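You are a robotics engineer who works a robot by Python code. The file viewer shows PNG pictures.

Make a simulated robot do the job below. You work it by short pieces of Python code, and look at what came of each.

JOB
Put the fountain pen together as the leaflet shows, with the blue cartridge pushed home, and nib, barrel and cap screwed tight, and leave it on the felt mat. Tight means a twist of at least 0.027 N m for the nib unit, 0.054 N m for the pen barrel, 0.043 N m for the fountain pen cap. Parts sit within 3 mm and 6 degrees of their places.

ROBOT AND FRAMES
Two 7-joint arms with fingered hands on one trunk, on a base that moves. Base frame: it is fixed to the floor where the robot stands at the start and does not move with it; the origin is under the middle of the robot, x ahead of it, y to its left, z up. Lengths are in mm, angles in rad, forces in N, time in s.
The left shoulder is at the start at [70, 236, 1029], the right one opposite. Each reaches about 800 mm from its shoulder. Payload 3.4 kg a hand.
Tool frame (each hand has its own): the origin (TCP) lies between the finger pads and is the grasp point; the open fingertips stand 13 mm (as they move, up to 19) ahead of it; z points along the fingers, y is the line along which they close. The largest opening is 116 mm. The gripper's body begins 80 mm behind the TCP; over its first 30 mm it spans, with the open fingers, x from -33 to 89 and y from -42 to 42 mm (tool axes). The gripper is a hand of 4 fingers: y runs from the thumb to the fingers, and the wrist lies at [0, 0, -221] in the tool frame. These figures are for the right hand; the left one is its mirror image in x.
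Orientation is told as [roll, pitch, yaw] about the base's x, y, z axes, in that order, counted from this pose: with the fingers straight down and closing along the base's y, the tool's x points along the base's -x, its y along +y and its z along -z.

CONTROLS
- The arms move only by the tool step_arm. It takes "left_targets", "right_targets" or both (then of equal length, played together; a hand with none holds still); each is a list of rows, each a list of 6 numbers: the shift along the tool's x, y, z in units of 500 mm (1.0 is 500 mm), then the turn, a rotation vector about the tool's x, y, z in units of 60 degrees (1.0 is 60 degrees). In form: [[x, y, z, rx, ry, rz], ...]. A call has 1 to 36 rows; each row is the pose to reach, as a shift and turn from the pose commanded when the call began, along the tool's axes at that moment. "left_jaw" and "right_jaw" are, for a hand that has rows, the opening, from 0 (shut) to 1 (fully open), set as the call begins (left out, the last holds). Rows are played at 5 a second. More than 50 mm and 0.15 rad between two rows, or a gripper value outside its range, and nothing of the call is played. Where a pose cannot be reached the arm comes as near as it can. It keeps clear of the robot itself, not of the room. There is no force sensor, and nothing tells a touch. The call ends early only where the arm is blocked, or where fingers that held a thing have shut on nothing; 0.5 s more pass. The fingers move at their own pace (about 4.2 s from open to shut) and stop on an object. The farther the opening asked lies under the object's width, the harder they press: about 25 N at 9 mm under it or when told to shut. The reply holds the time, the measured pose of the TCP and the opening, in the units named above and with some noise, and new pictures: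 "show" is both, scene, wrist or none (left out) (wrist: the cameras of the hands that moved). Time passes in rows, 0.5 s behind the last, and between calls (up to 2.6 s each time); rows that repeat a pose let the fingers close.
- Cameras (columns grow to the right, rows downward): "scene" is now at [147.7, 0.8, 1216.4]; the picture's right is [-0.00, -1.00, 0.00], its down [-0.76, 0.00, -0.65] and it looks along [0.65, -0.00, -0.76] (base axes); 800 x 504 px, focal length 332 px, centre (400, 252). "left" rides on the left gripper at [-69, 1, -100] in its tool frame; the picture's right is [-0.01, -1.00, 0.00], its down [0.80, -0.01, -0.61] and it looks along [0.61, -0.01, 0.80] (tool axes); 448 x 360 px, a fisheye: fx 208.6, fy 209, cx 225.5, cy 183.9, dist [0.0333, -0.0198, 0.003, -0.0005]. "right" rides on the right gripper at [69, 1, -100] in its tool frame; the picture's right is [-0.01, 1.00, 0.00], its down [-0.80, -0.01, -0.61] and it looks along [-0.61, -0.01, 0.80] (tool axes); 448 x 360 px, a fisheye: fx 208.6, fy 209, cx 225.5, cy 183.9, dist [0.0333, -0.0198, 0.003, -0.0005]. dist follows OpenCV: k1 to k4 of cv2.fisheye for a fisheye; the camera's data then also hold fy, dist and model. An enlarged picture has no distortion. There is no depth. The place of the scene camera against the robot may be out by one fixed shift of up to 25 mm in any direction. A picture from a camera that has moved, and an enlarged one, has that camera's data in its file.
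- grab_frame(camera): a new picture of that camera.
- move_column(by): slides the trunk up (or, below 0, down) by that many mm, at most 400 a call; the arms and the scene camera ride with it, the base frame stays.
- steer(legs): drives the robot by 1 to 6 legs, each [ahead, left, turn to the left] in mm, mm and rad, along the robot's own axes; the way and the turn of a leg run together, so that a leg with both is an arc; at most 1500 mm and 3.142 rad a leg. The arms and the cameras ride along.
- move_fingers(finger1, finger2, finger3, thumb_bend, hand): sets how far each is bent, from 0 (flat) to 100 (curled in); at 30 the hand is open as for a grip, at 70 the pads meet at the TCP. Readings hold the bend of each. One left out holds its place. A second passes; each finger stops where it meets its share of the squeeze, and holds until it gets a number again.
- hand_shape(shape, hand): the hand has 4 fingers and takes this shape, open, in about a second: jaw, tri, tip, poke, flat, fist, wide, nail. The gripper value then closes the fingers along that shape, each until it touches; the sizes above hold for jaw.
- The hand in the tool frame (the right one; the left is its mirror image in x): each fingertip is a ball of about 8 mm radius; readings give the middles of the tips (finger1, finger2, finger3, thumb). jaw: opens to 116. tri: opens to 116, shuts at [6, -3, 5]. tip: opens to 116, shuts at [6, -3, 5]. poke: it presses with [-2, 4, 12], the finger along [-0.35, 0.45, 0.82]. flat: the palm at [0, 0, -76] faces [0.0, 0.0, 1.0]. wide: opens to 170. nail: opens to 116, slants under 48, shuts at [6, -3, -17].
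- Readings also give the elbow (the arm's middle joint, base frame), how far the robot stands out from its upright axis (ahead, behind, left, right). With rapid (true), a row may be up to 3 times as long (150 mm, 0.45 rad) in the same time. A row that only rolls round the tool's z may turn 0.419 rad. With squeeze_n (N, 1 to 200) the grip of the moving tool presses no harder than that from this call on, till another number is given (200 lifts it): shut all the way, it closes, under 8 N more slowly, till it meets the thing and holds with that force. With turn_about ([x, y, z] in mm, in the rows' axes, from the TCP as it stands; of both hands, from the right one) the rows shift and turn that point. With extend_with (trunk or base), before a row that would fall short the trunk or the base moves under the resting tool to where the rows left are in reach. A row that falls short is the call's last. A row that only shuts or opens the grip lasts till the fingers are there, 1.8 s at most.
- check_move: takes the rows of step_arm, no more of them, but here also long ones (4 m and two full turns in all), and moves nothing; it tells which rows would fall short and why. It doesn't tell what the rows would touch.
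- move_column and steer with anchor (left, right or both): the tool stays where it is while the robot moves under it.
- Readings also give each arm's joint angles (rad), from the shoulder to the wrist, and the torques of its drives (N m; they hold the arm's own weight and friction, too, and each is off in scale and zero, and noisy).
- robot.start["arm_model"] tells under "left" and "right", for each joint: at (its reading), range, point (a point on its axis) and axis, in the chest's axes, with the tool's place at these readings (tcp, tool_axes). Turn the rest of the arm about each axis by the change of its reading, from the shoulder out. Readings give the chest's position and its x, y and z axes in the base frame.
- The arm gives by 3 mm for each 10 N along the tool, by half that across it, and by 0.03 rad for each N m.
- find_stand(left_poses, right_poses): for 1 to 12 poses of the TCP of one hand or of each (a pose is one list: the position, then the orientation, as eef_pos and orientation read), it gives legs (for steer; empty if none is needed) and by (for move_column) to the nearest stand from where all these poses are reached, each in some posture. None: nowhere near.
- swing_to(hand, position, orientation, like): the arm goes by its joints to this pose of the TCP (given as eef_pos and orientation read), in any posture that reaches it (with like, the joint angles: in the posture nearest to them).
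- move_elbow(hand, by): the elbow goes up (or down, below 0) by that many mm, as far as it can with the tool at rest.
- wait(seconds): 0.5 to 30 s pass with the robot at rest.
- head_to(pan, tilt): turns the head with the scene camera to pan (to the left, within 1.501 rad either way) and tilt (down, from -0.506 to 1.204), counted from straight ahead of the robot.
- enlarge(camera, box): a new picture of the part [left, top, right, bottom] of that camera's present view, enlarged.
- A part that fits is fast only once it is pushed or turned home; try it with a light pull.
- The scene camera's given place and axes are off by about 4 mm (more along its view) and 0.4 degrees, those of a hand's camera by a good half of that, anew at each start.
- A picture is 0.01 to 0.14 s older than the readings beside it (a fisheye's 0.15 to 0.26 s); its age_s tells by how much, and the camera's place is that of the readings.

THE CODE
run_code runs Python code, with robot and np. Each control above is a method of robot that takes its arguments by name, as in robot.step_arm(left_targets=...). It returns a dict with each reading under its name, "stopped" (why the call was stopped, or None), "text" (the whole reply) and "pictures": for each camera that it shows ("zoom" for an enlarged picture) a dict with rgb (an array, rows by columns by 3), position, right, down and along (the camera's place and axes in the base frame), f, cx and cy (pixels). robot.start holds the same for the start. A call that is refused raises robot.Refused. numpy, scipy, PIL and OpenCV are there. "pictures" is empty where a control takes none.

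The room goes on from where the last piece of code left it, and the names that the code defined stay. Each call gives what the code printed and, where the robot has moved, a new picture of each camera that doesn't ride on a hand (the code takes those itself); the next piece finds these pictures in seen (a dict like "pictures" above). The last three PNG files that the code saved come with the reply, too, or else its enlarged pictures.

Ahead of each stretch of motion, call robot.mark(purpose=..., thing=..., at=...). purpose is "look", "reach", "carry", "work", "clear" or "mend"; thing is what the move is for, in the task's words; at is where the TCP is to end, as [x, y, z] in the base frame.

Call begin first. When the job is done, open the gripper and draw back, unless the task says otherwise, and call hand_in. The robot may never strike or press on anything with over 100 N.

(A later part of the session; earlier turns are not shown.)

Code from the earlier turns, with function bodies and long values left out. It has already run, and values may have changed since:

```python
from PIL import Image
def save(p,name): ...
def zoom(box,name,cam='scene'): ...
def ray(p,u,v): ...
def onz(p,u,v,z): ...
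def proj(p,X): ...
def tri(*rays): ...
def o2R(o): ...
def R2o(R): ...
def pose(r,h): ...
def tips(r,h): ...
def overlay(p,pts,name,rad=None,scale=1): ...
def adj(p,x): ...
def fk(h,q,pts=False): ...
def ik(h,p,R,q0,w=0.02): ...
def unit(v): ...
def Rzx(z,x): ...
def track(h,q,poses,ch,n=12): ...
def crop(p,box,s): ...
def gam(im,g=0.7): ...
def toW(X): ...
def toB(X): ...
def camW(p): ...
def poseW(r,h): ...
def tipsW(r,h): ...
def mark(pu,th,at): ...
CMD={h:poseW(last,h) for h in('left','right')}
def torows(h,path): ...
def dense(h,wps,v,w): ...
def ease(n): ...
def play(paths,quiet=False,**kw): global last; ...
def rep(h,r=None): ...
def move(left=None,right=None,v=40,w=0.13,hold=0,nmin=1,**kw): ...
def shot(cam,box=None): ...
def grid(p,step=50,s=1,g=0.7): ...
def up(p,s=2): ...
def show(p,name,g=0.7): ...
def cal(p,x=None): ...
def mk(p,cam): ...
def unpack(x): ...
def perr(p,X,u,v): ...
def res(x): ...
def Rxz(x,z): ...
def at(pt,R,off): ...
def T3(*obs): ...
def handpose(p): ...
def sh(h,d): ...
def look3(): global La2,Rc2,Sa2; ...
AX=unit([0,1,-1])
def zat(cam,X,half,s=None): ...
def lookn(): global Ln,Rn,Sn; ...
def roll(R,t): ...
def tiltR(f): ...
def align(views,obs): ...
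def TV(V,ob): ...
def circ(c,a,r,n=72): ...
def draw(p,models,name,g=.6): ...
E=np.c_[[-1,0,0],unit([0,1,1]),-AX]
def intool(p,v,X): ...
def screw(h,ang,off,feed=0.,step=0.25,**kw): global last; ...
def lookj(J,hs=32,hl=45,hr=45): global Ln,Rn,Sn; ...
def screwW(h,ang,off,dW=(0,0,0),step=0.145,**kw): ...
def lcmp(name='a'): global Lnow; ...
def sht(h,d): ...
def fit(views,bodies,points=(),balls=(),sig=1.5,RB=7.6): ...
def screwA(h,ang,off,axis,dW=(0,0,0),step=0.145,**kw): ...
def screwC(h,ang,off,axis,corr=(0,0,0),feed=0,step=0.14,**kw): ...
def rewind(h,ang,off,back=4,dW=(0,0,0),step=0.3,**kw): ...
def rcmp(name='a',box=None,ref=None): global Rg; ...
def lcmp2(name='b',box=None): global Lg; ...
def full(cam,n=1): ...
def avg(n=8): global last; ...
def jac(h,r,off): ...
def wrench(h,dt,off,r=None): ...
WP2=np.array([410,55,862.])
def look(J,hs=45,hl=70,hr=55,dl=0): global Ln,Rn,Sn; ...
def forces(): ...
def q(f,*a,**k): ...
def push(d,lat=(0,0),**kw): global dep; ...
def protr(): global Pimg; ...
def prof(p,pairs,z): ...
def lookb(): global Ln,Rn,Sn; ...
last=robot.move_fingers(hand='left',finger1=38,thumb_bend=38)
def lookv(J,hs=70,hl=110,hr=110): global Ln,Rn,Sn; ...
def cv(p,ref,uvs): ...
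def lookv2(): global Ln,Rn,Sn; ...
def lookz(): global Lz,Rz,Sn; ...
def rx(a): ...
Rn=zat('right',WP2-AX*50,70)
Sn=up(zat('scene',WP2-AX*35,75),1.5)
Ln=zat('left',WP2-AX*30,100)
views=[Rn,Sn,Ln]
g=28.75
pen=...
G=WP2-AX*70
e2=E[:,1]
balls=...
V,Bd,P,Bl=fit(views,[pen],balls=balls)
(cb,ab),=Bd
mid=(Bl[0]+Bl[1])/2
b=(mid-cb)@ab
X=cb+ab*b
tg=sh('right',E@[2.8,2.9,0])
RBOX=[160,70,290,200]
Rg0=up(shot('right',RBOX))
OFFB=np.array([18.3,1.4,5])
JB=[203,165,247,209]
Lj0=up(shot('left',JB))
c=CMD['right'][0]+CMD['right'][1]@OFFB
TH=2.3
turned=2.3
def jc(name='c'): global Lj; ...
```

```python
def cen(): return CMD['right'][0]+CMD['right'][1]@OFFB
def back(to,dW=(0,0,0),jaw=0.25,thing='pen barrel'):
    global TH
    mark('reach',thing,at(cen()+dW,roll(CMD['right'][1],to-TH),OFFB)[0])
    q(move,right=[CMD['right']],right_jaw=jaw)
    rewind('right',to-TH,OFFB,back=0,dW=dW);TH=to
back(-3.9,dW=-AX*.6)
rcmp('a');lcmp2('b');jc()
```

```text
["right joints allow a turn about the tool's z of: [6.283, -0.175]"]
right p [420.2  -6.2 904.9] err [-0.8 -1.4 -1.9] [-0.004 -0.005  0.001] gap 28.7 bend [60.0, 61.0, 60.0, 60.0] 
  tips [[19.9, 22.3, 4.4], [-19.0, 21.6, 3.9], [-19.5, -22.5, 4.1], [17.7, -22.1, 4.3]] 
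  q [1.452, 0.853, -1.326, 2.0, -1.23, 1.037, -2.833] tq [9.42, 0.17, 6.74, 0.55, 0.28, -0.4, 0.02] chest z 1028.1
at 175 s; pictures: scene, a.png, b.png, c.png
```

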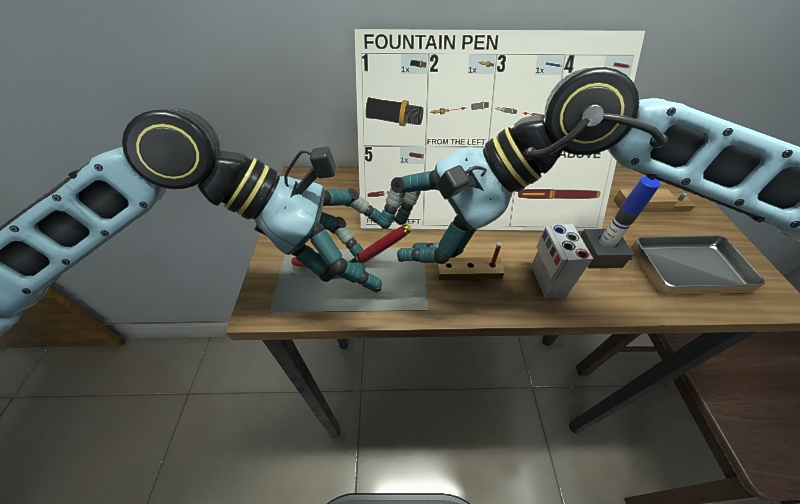

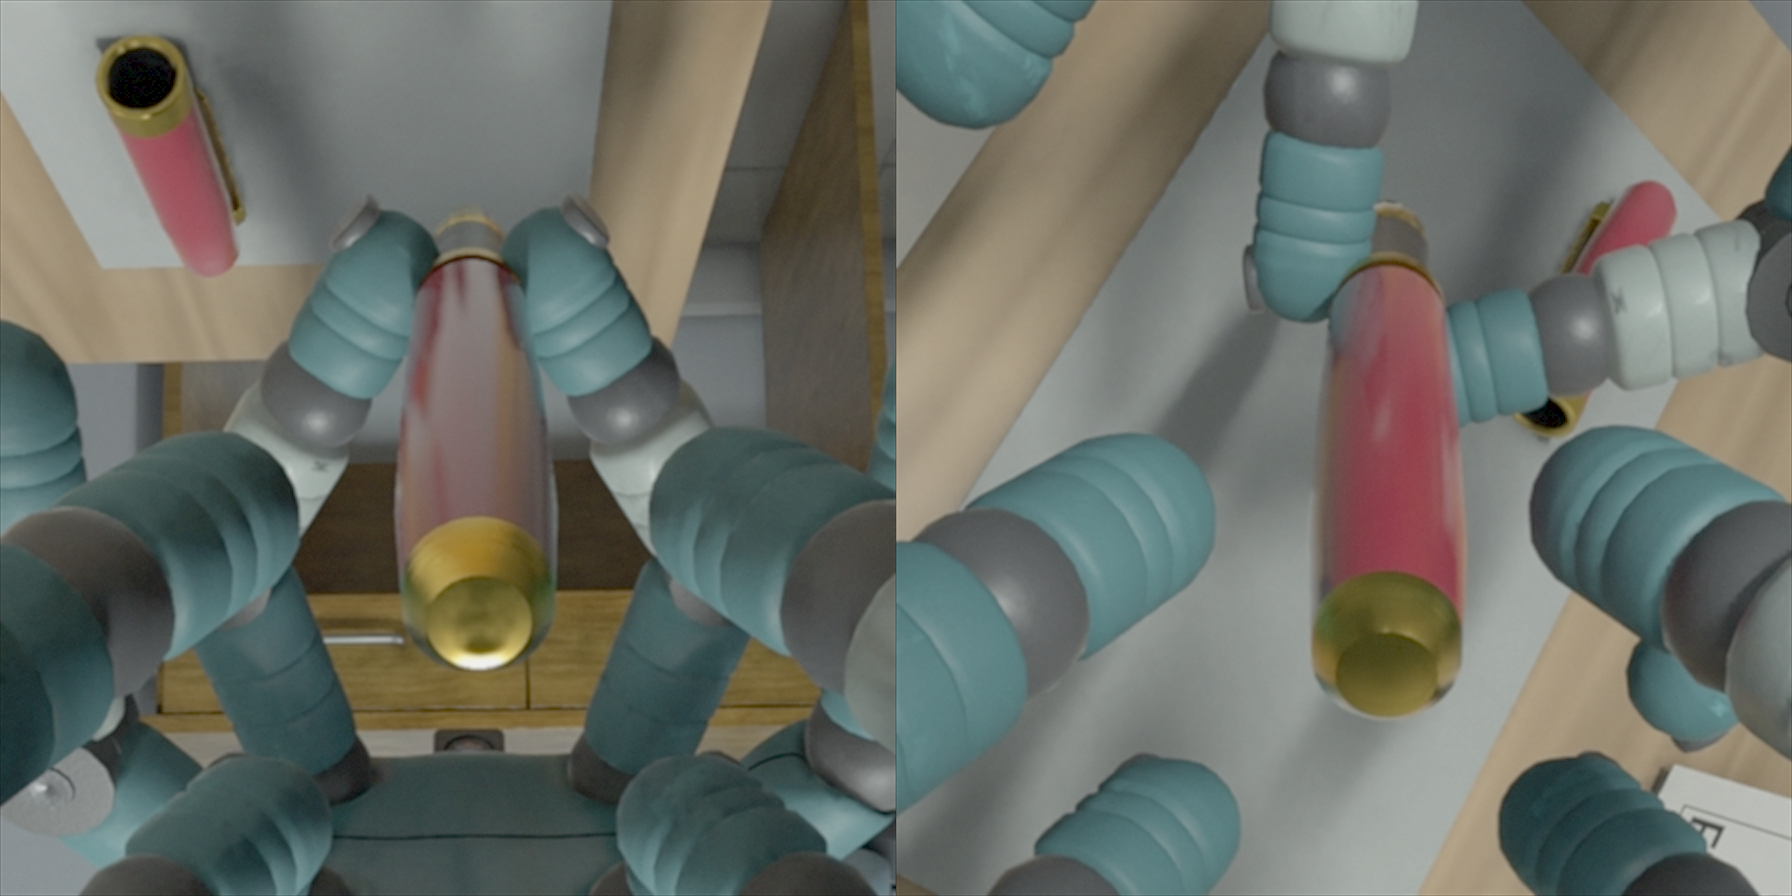

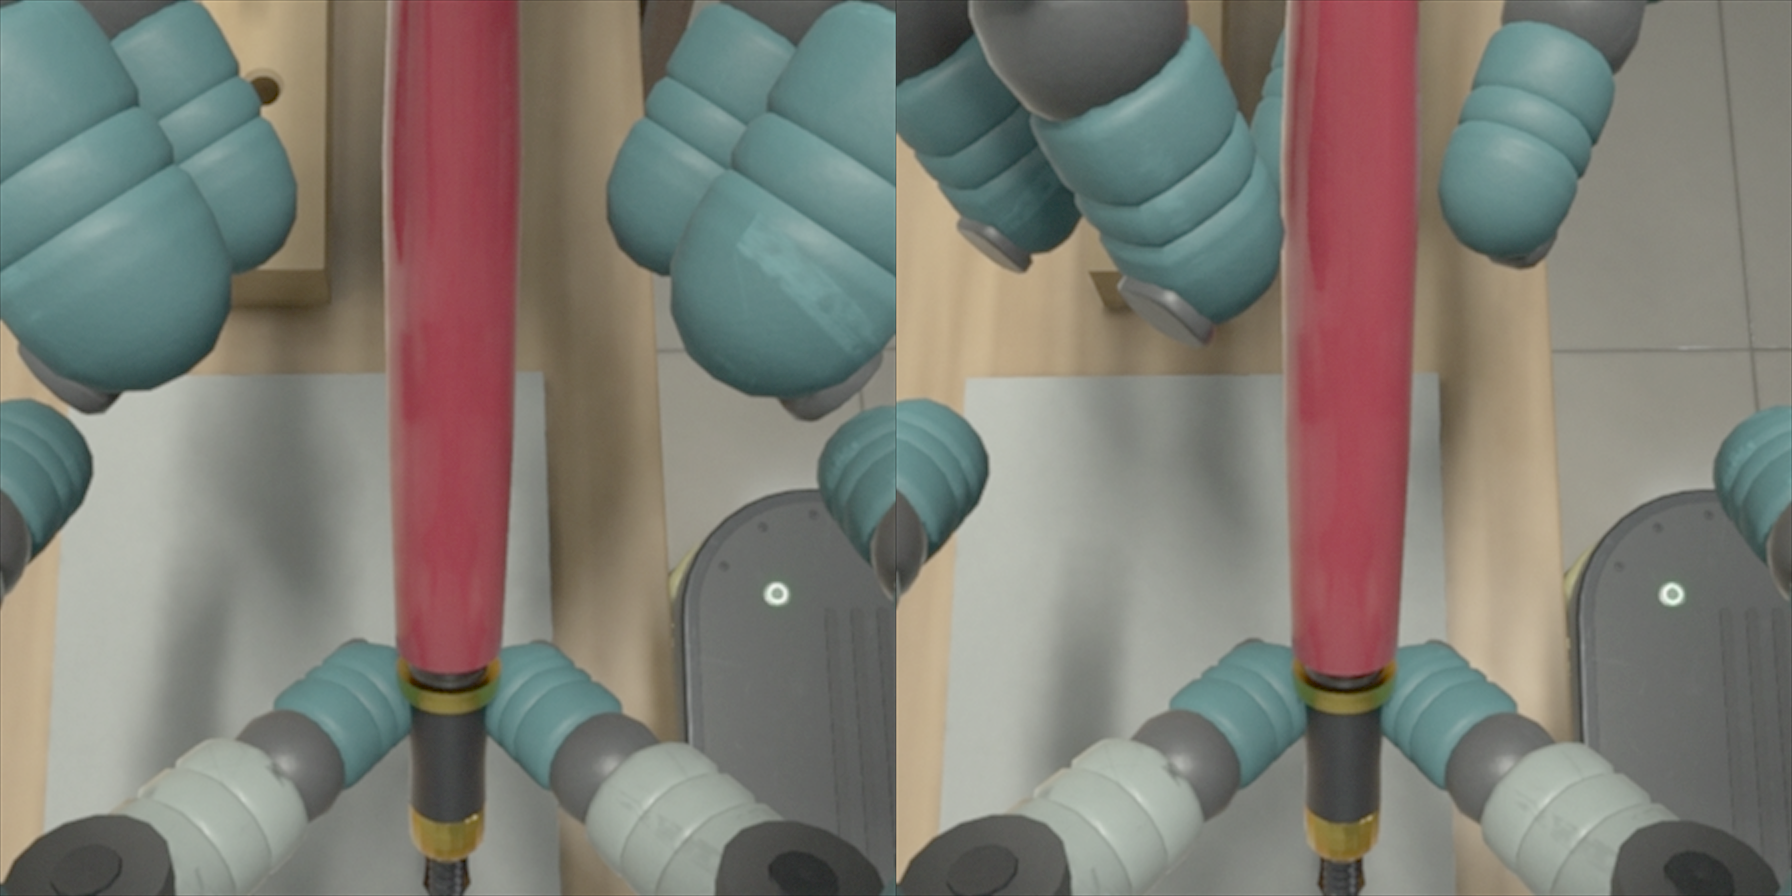

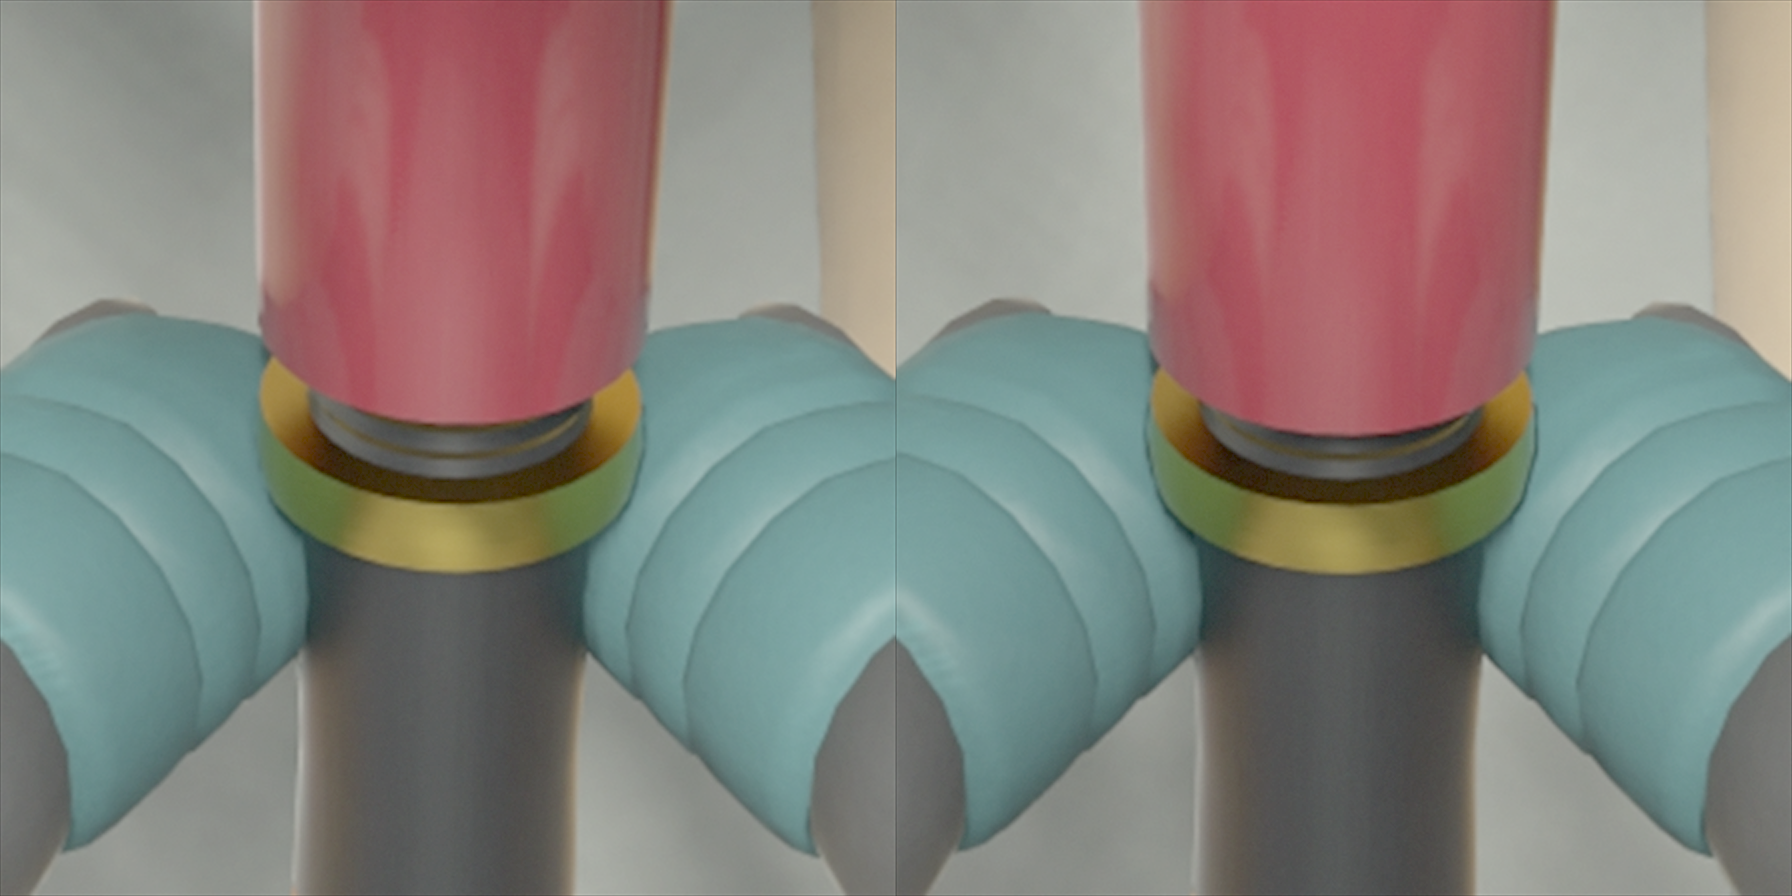

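```python
OFFB=np.array([19.6,1.0,5])
def grip(d,n=10,thing='pen barrel'):
    tg=sht('right',d);mark('reach',thing,tg[0])
    q(move,right=[tg],hold=1,right_jaw=0,squeeze_n=n);print(last['right_fingertips'],last['right_finger_gap'])
def stroke(ang,thing='pen barrel',pitch=1.25,corr=(0,0,0),axis=None):
    global TH,turned
    mark('work',thing,at(cen(),roll(CMD['right'][1],ang),OFFB)[0])
    k=int(np.ceil(abs(ang)/4.6))
    for i in range(k):
        q(screwC,'right',ang/k,OFFB,AX if axis is None else axis,corr=corr if i==0 else (0,0,0),feed=ang/k*pitch/6.283);TH+=ang/k;turned+=ang/k
        print('TH %.2f turned %.2f'%(TH,turned),'tq7',last['right_joint torques'][6],'L',forces()[0])
grip([-2.6,-.3,0])
rcmp('a')
```

```text
[[19.4, 15.1, 5.0], [-18.9, 12.5, 4.3], [-19.4, -12.5, 3.7], [17.9, -13.0, 4.8]] 9.1
at 176 s; pictures: scene, a.png
```

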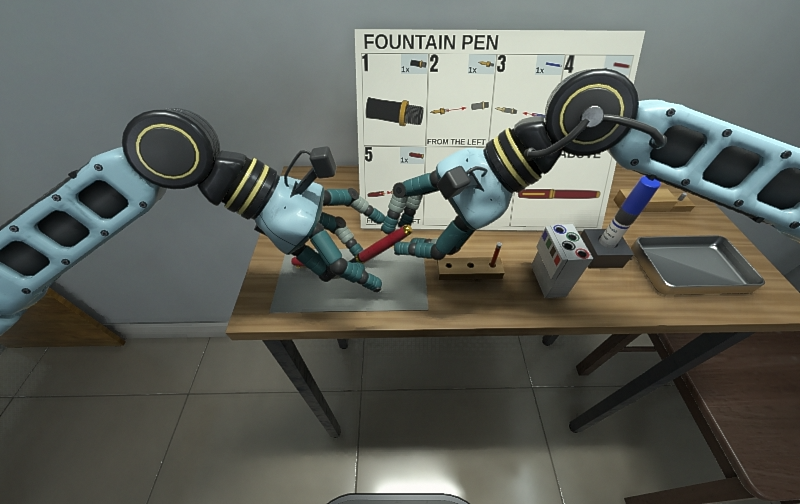

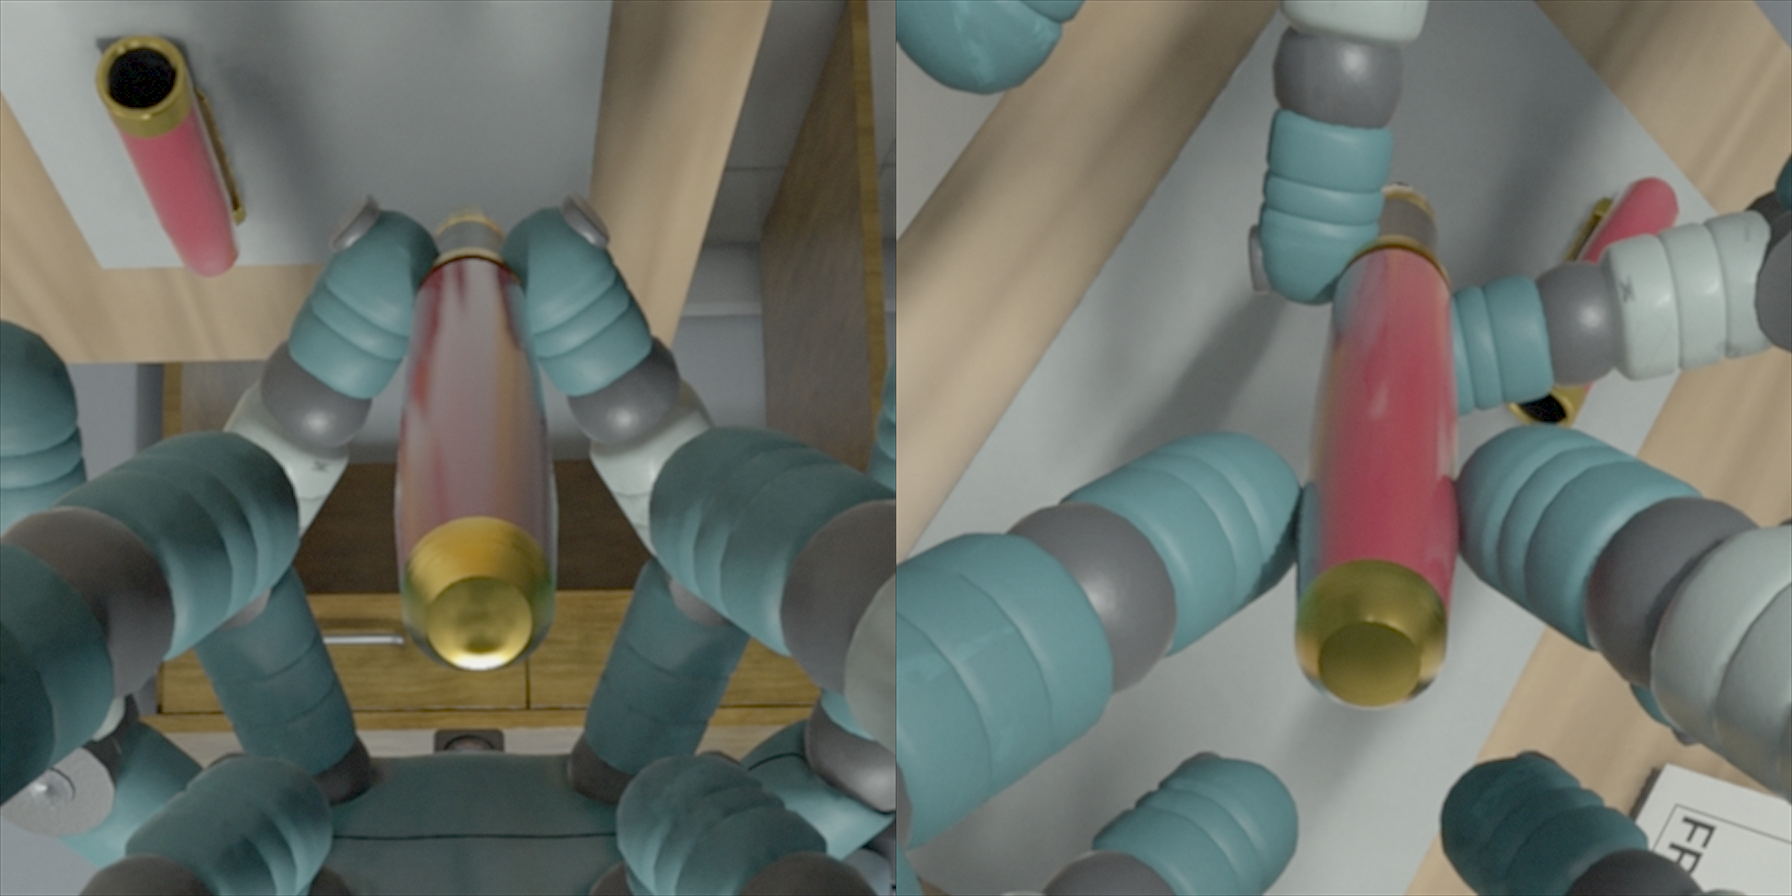

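```python
rcmp('a');lcmp2('b');Sn=up(zat('scene',WP2-AX*35,75),1.5);show(Sn,'c',.6)
```

```text
at 176 s; pictures: a.png, b.png, c.png
```

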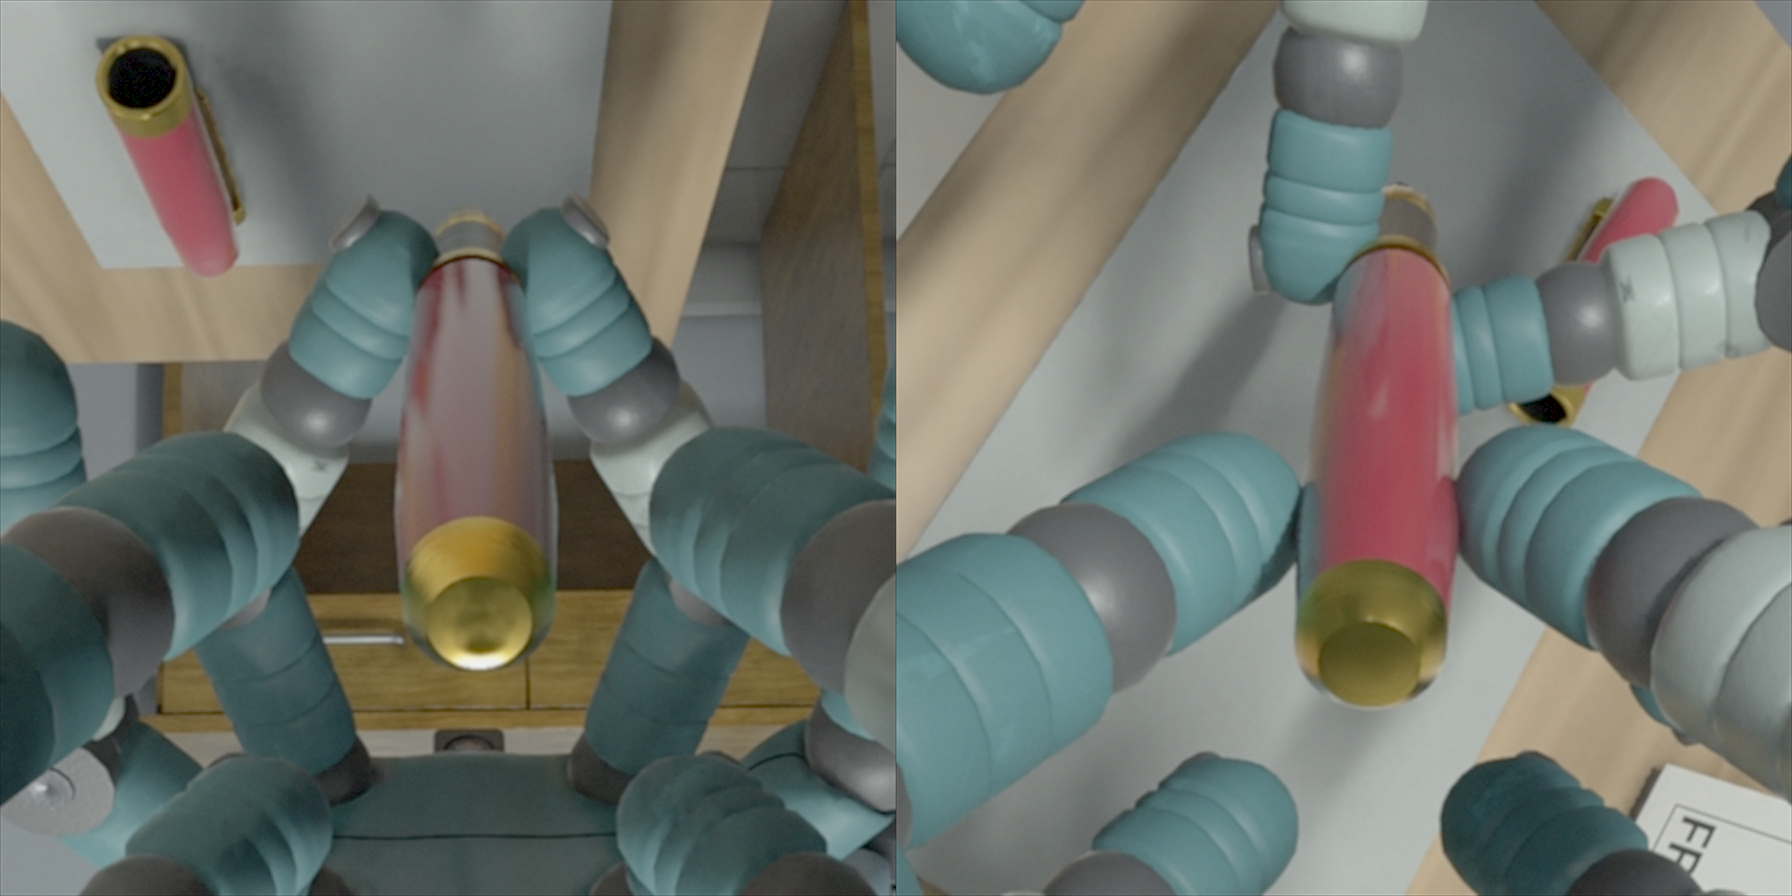

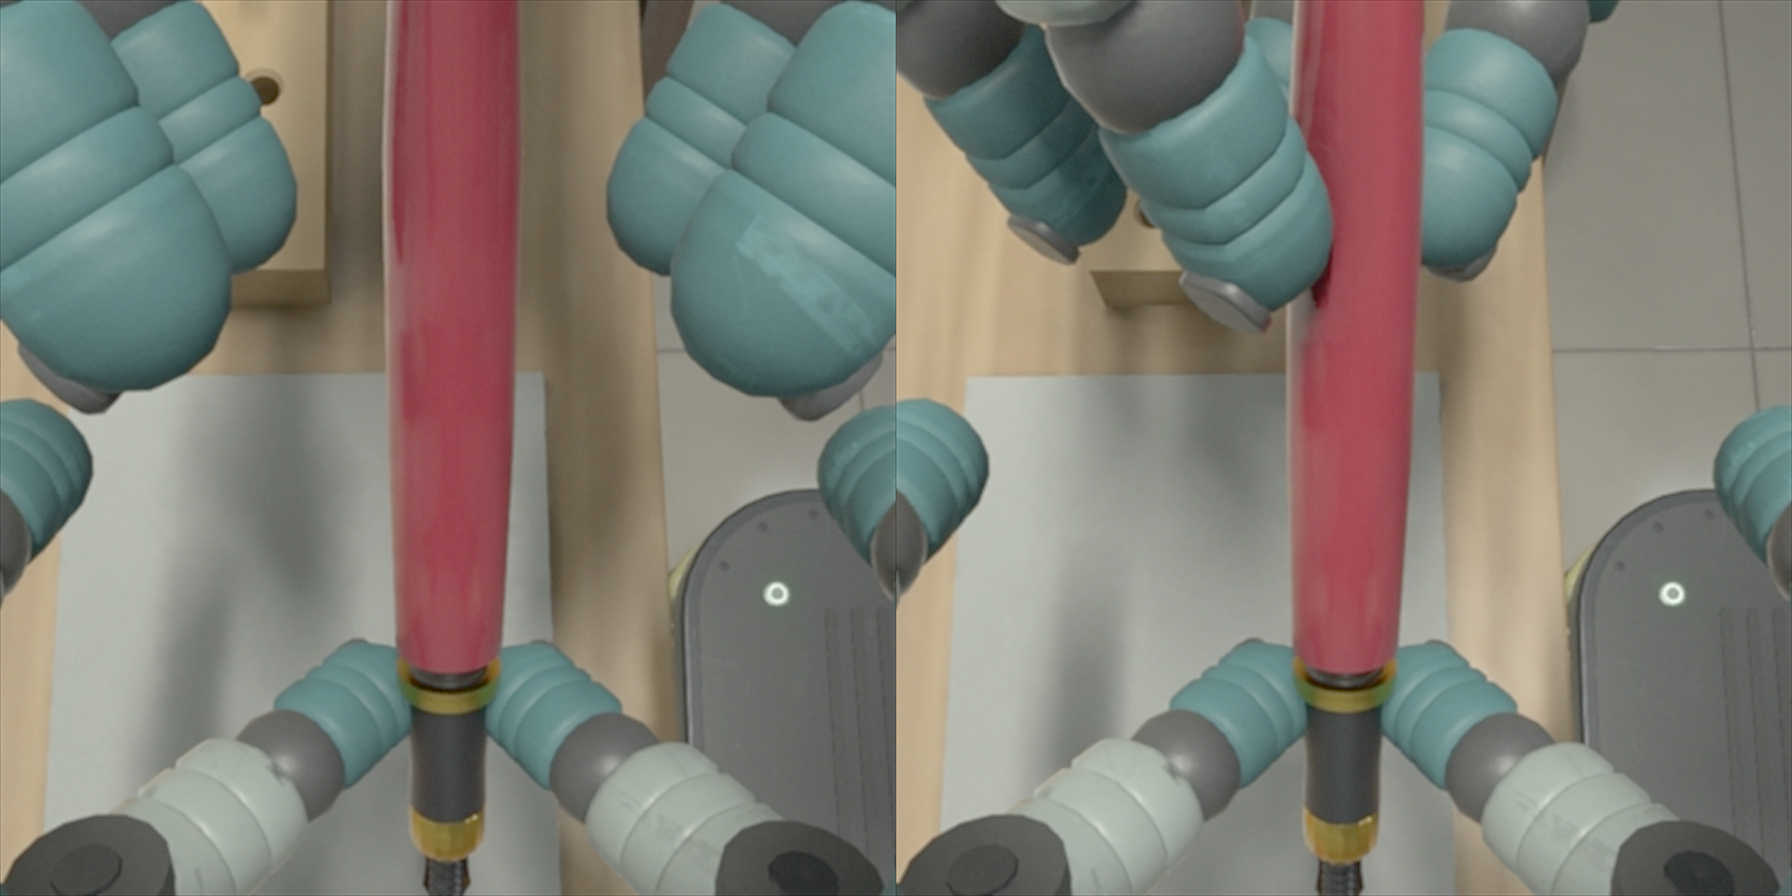

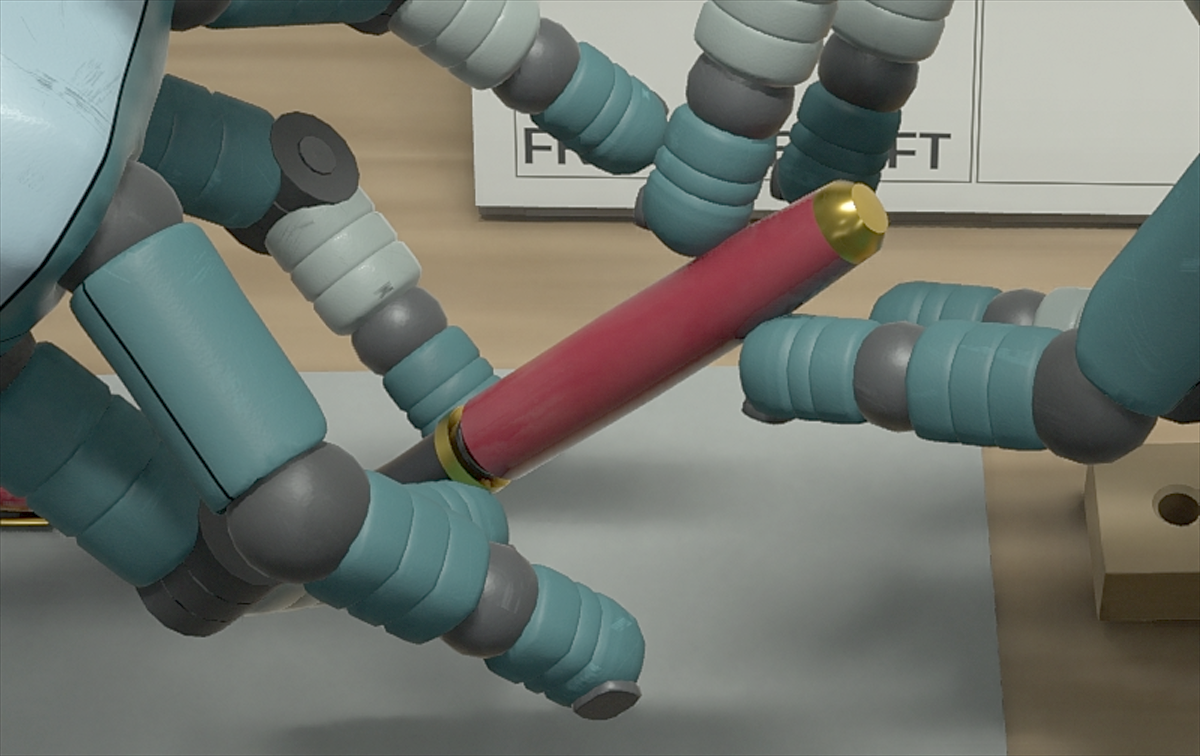

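```python
def toolray(p,u,v):
    P,R=handpose(p);o,d=ray(cal(p),u,v);return (o-P)@R,d@R
def tz(p,u,v,z):
    o,d=toolray(p,u,v);return o+d*(z-o[2])/d[2]
def penin(p,end,ring,z0=3,gap=3.3):
    e=tz(p,*end,z0-23);r=tz(p,*ring,z0+57+gap+3)-[7.5,0,0];a=unit(r-e);c=e+a*23
    print('end',e.round(1),'ring',r.round(1),'pinch',c.round(1),'axis',a.round(3));return c,r
penin(Rg0,(479,622),(470,249),gap=3.75)
penin(Rg0,(504,629),(470,251),gap=3.75)
penin(Rg0,(497,633),(486,255))
penin(Rg0,(491,675),(493,253))
penin(Rg0,(473,664),(502,236))
mark('reach','pen barrel',CMD['right'][0])
last=robot.wait(seconds=0.5);print(last['right_fingertips'],last['right_finger_gap'])
rcmp('a')
```

```text
end [ 21.5  -0.  -20. ] ring [18.1  0.2 66.8] pinch [20.6  0.   3. ] axis [-0.039  0.003  0.999]
end [ 20.9   1.8 -20. ] ring [17.8  0.2 66.8] pinch [20.1  1.4  3. ] axis [-0.035 -0.019  0.999]
end [ 20.5   1.3 -20. ] ring [17.4  2.2 66.3] pinch [19.7  1.6  3. ] axis [-0.036  0.011  0.999]
end [ 16.8   0.9 -20. ] ring [17.7  3.1 66.3] pinch [17.   1.5  3. ] axis [0.01  0.026 1.   ]
end [ 17.8  -0.5 -20. ] ring [19.7  4.2 66.3] pinch [18.3  0.8  3. ] axis [0.022 0.055 0.998]
[[18.6, 16.2, 4.8], [-19.4, 8.0, 4.8], [-19.6, -8.1, 4.9], [19.4, -13.9, 5.2]] 7.4
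at 176 s; pictures: scene, a.png
```

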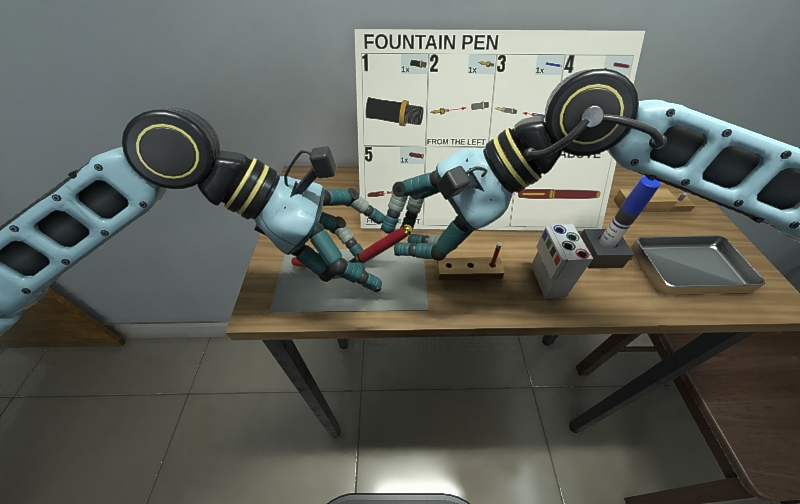

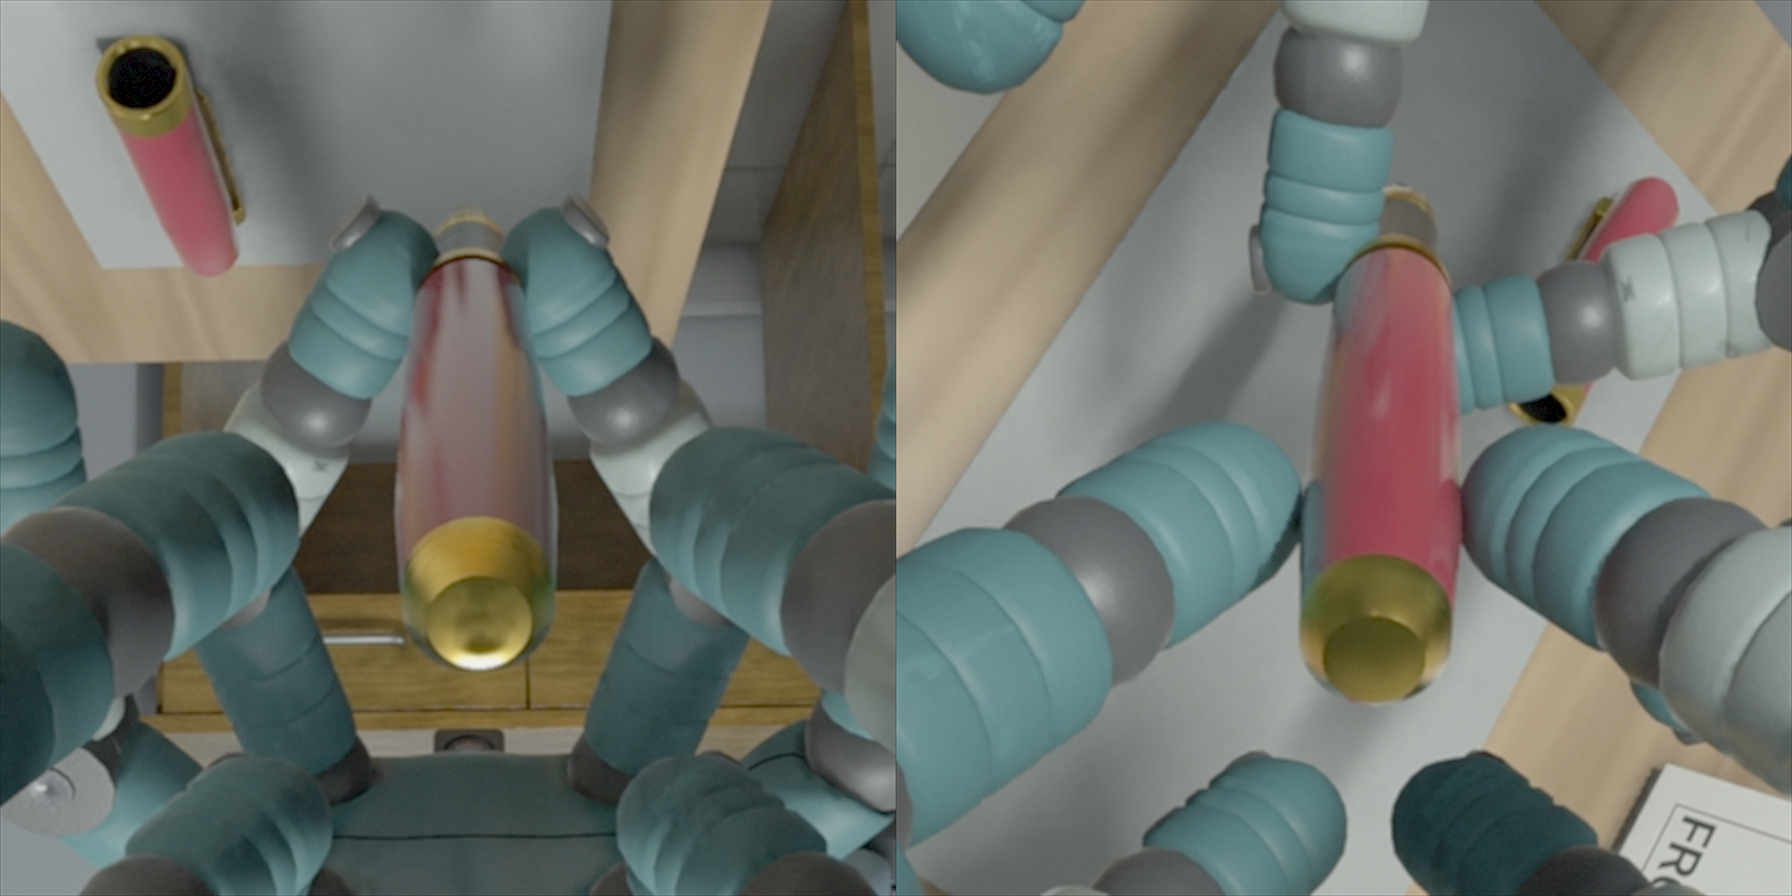

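```python
last=robot.wait(seconds=0.8);print(last['right_fingertips'],last['right_finger_gap'])
t=np.array(last['right_fingertips'])
if t[0,1]-t[3,1]<27.5:
    OFFB=np.array([18.6,1.1,5])
    stroke(6.2,corr=CMD['right'][1]@[1.9,2.4,0])
rcmp('a');lcmp2('b');jc()
```

```text
[[18.6, 14.0, 4.8], [-19.4, 6.1, 2.9], [-19.4, -6.2, 3.3], [19.0, -12.4, 4.0]] 8.2
TH -0.80 turned 5.40 tq7 0.01 L [0.95  0.471 1.19  0.016 0.001 0.001]
TH 2.30 turned 8.50 tq7 0.07 L [ 1.568  0.616  1.19   0.041 -0.004  0.007]
at 188 s; pictures: scene, a.png, b.png, c.png
```

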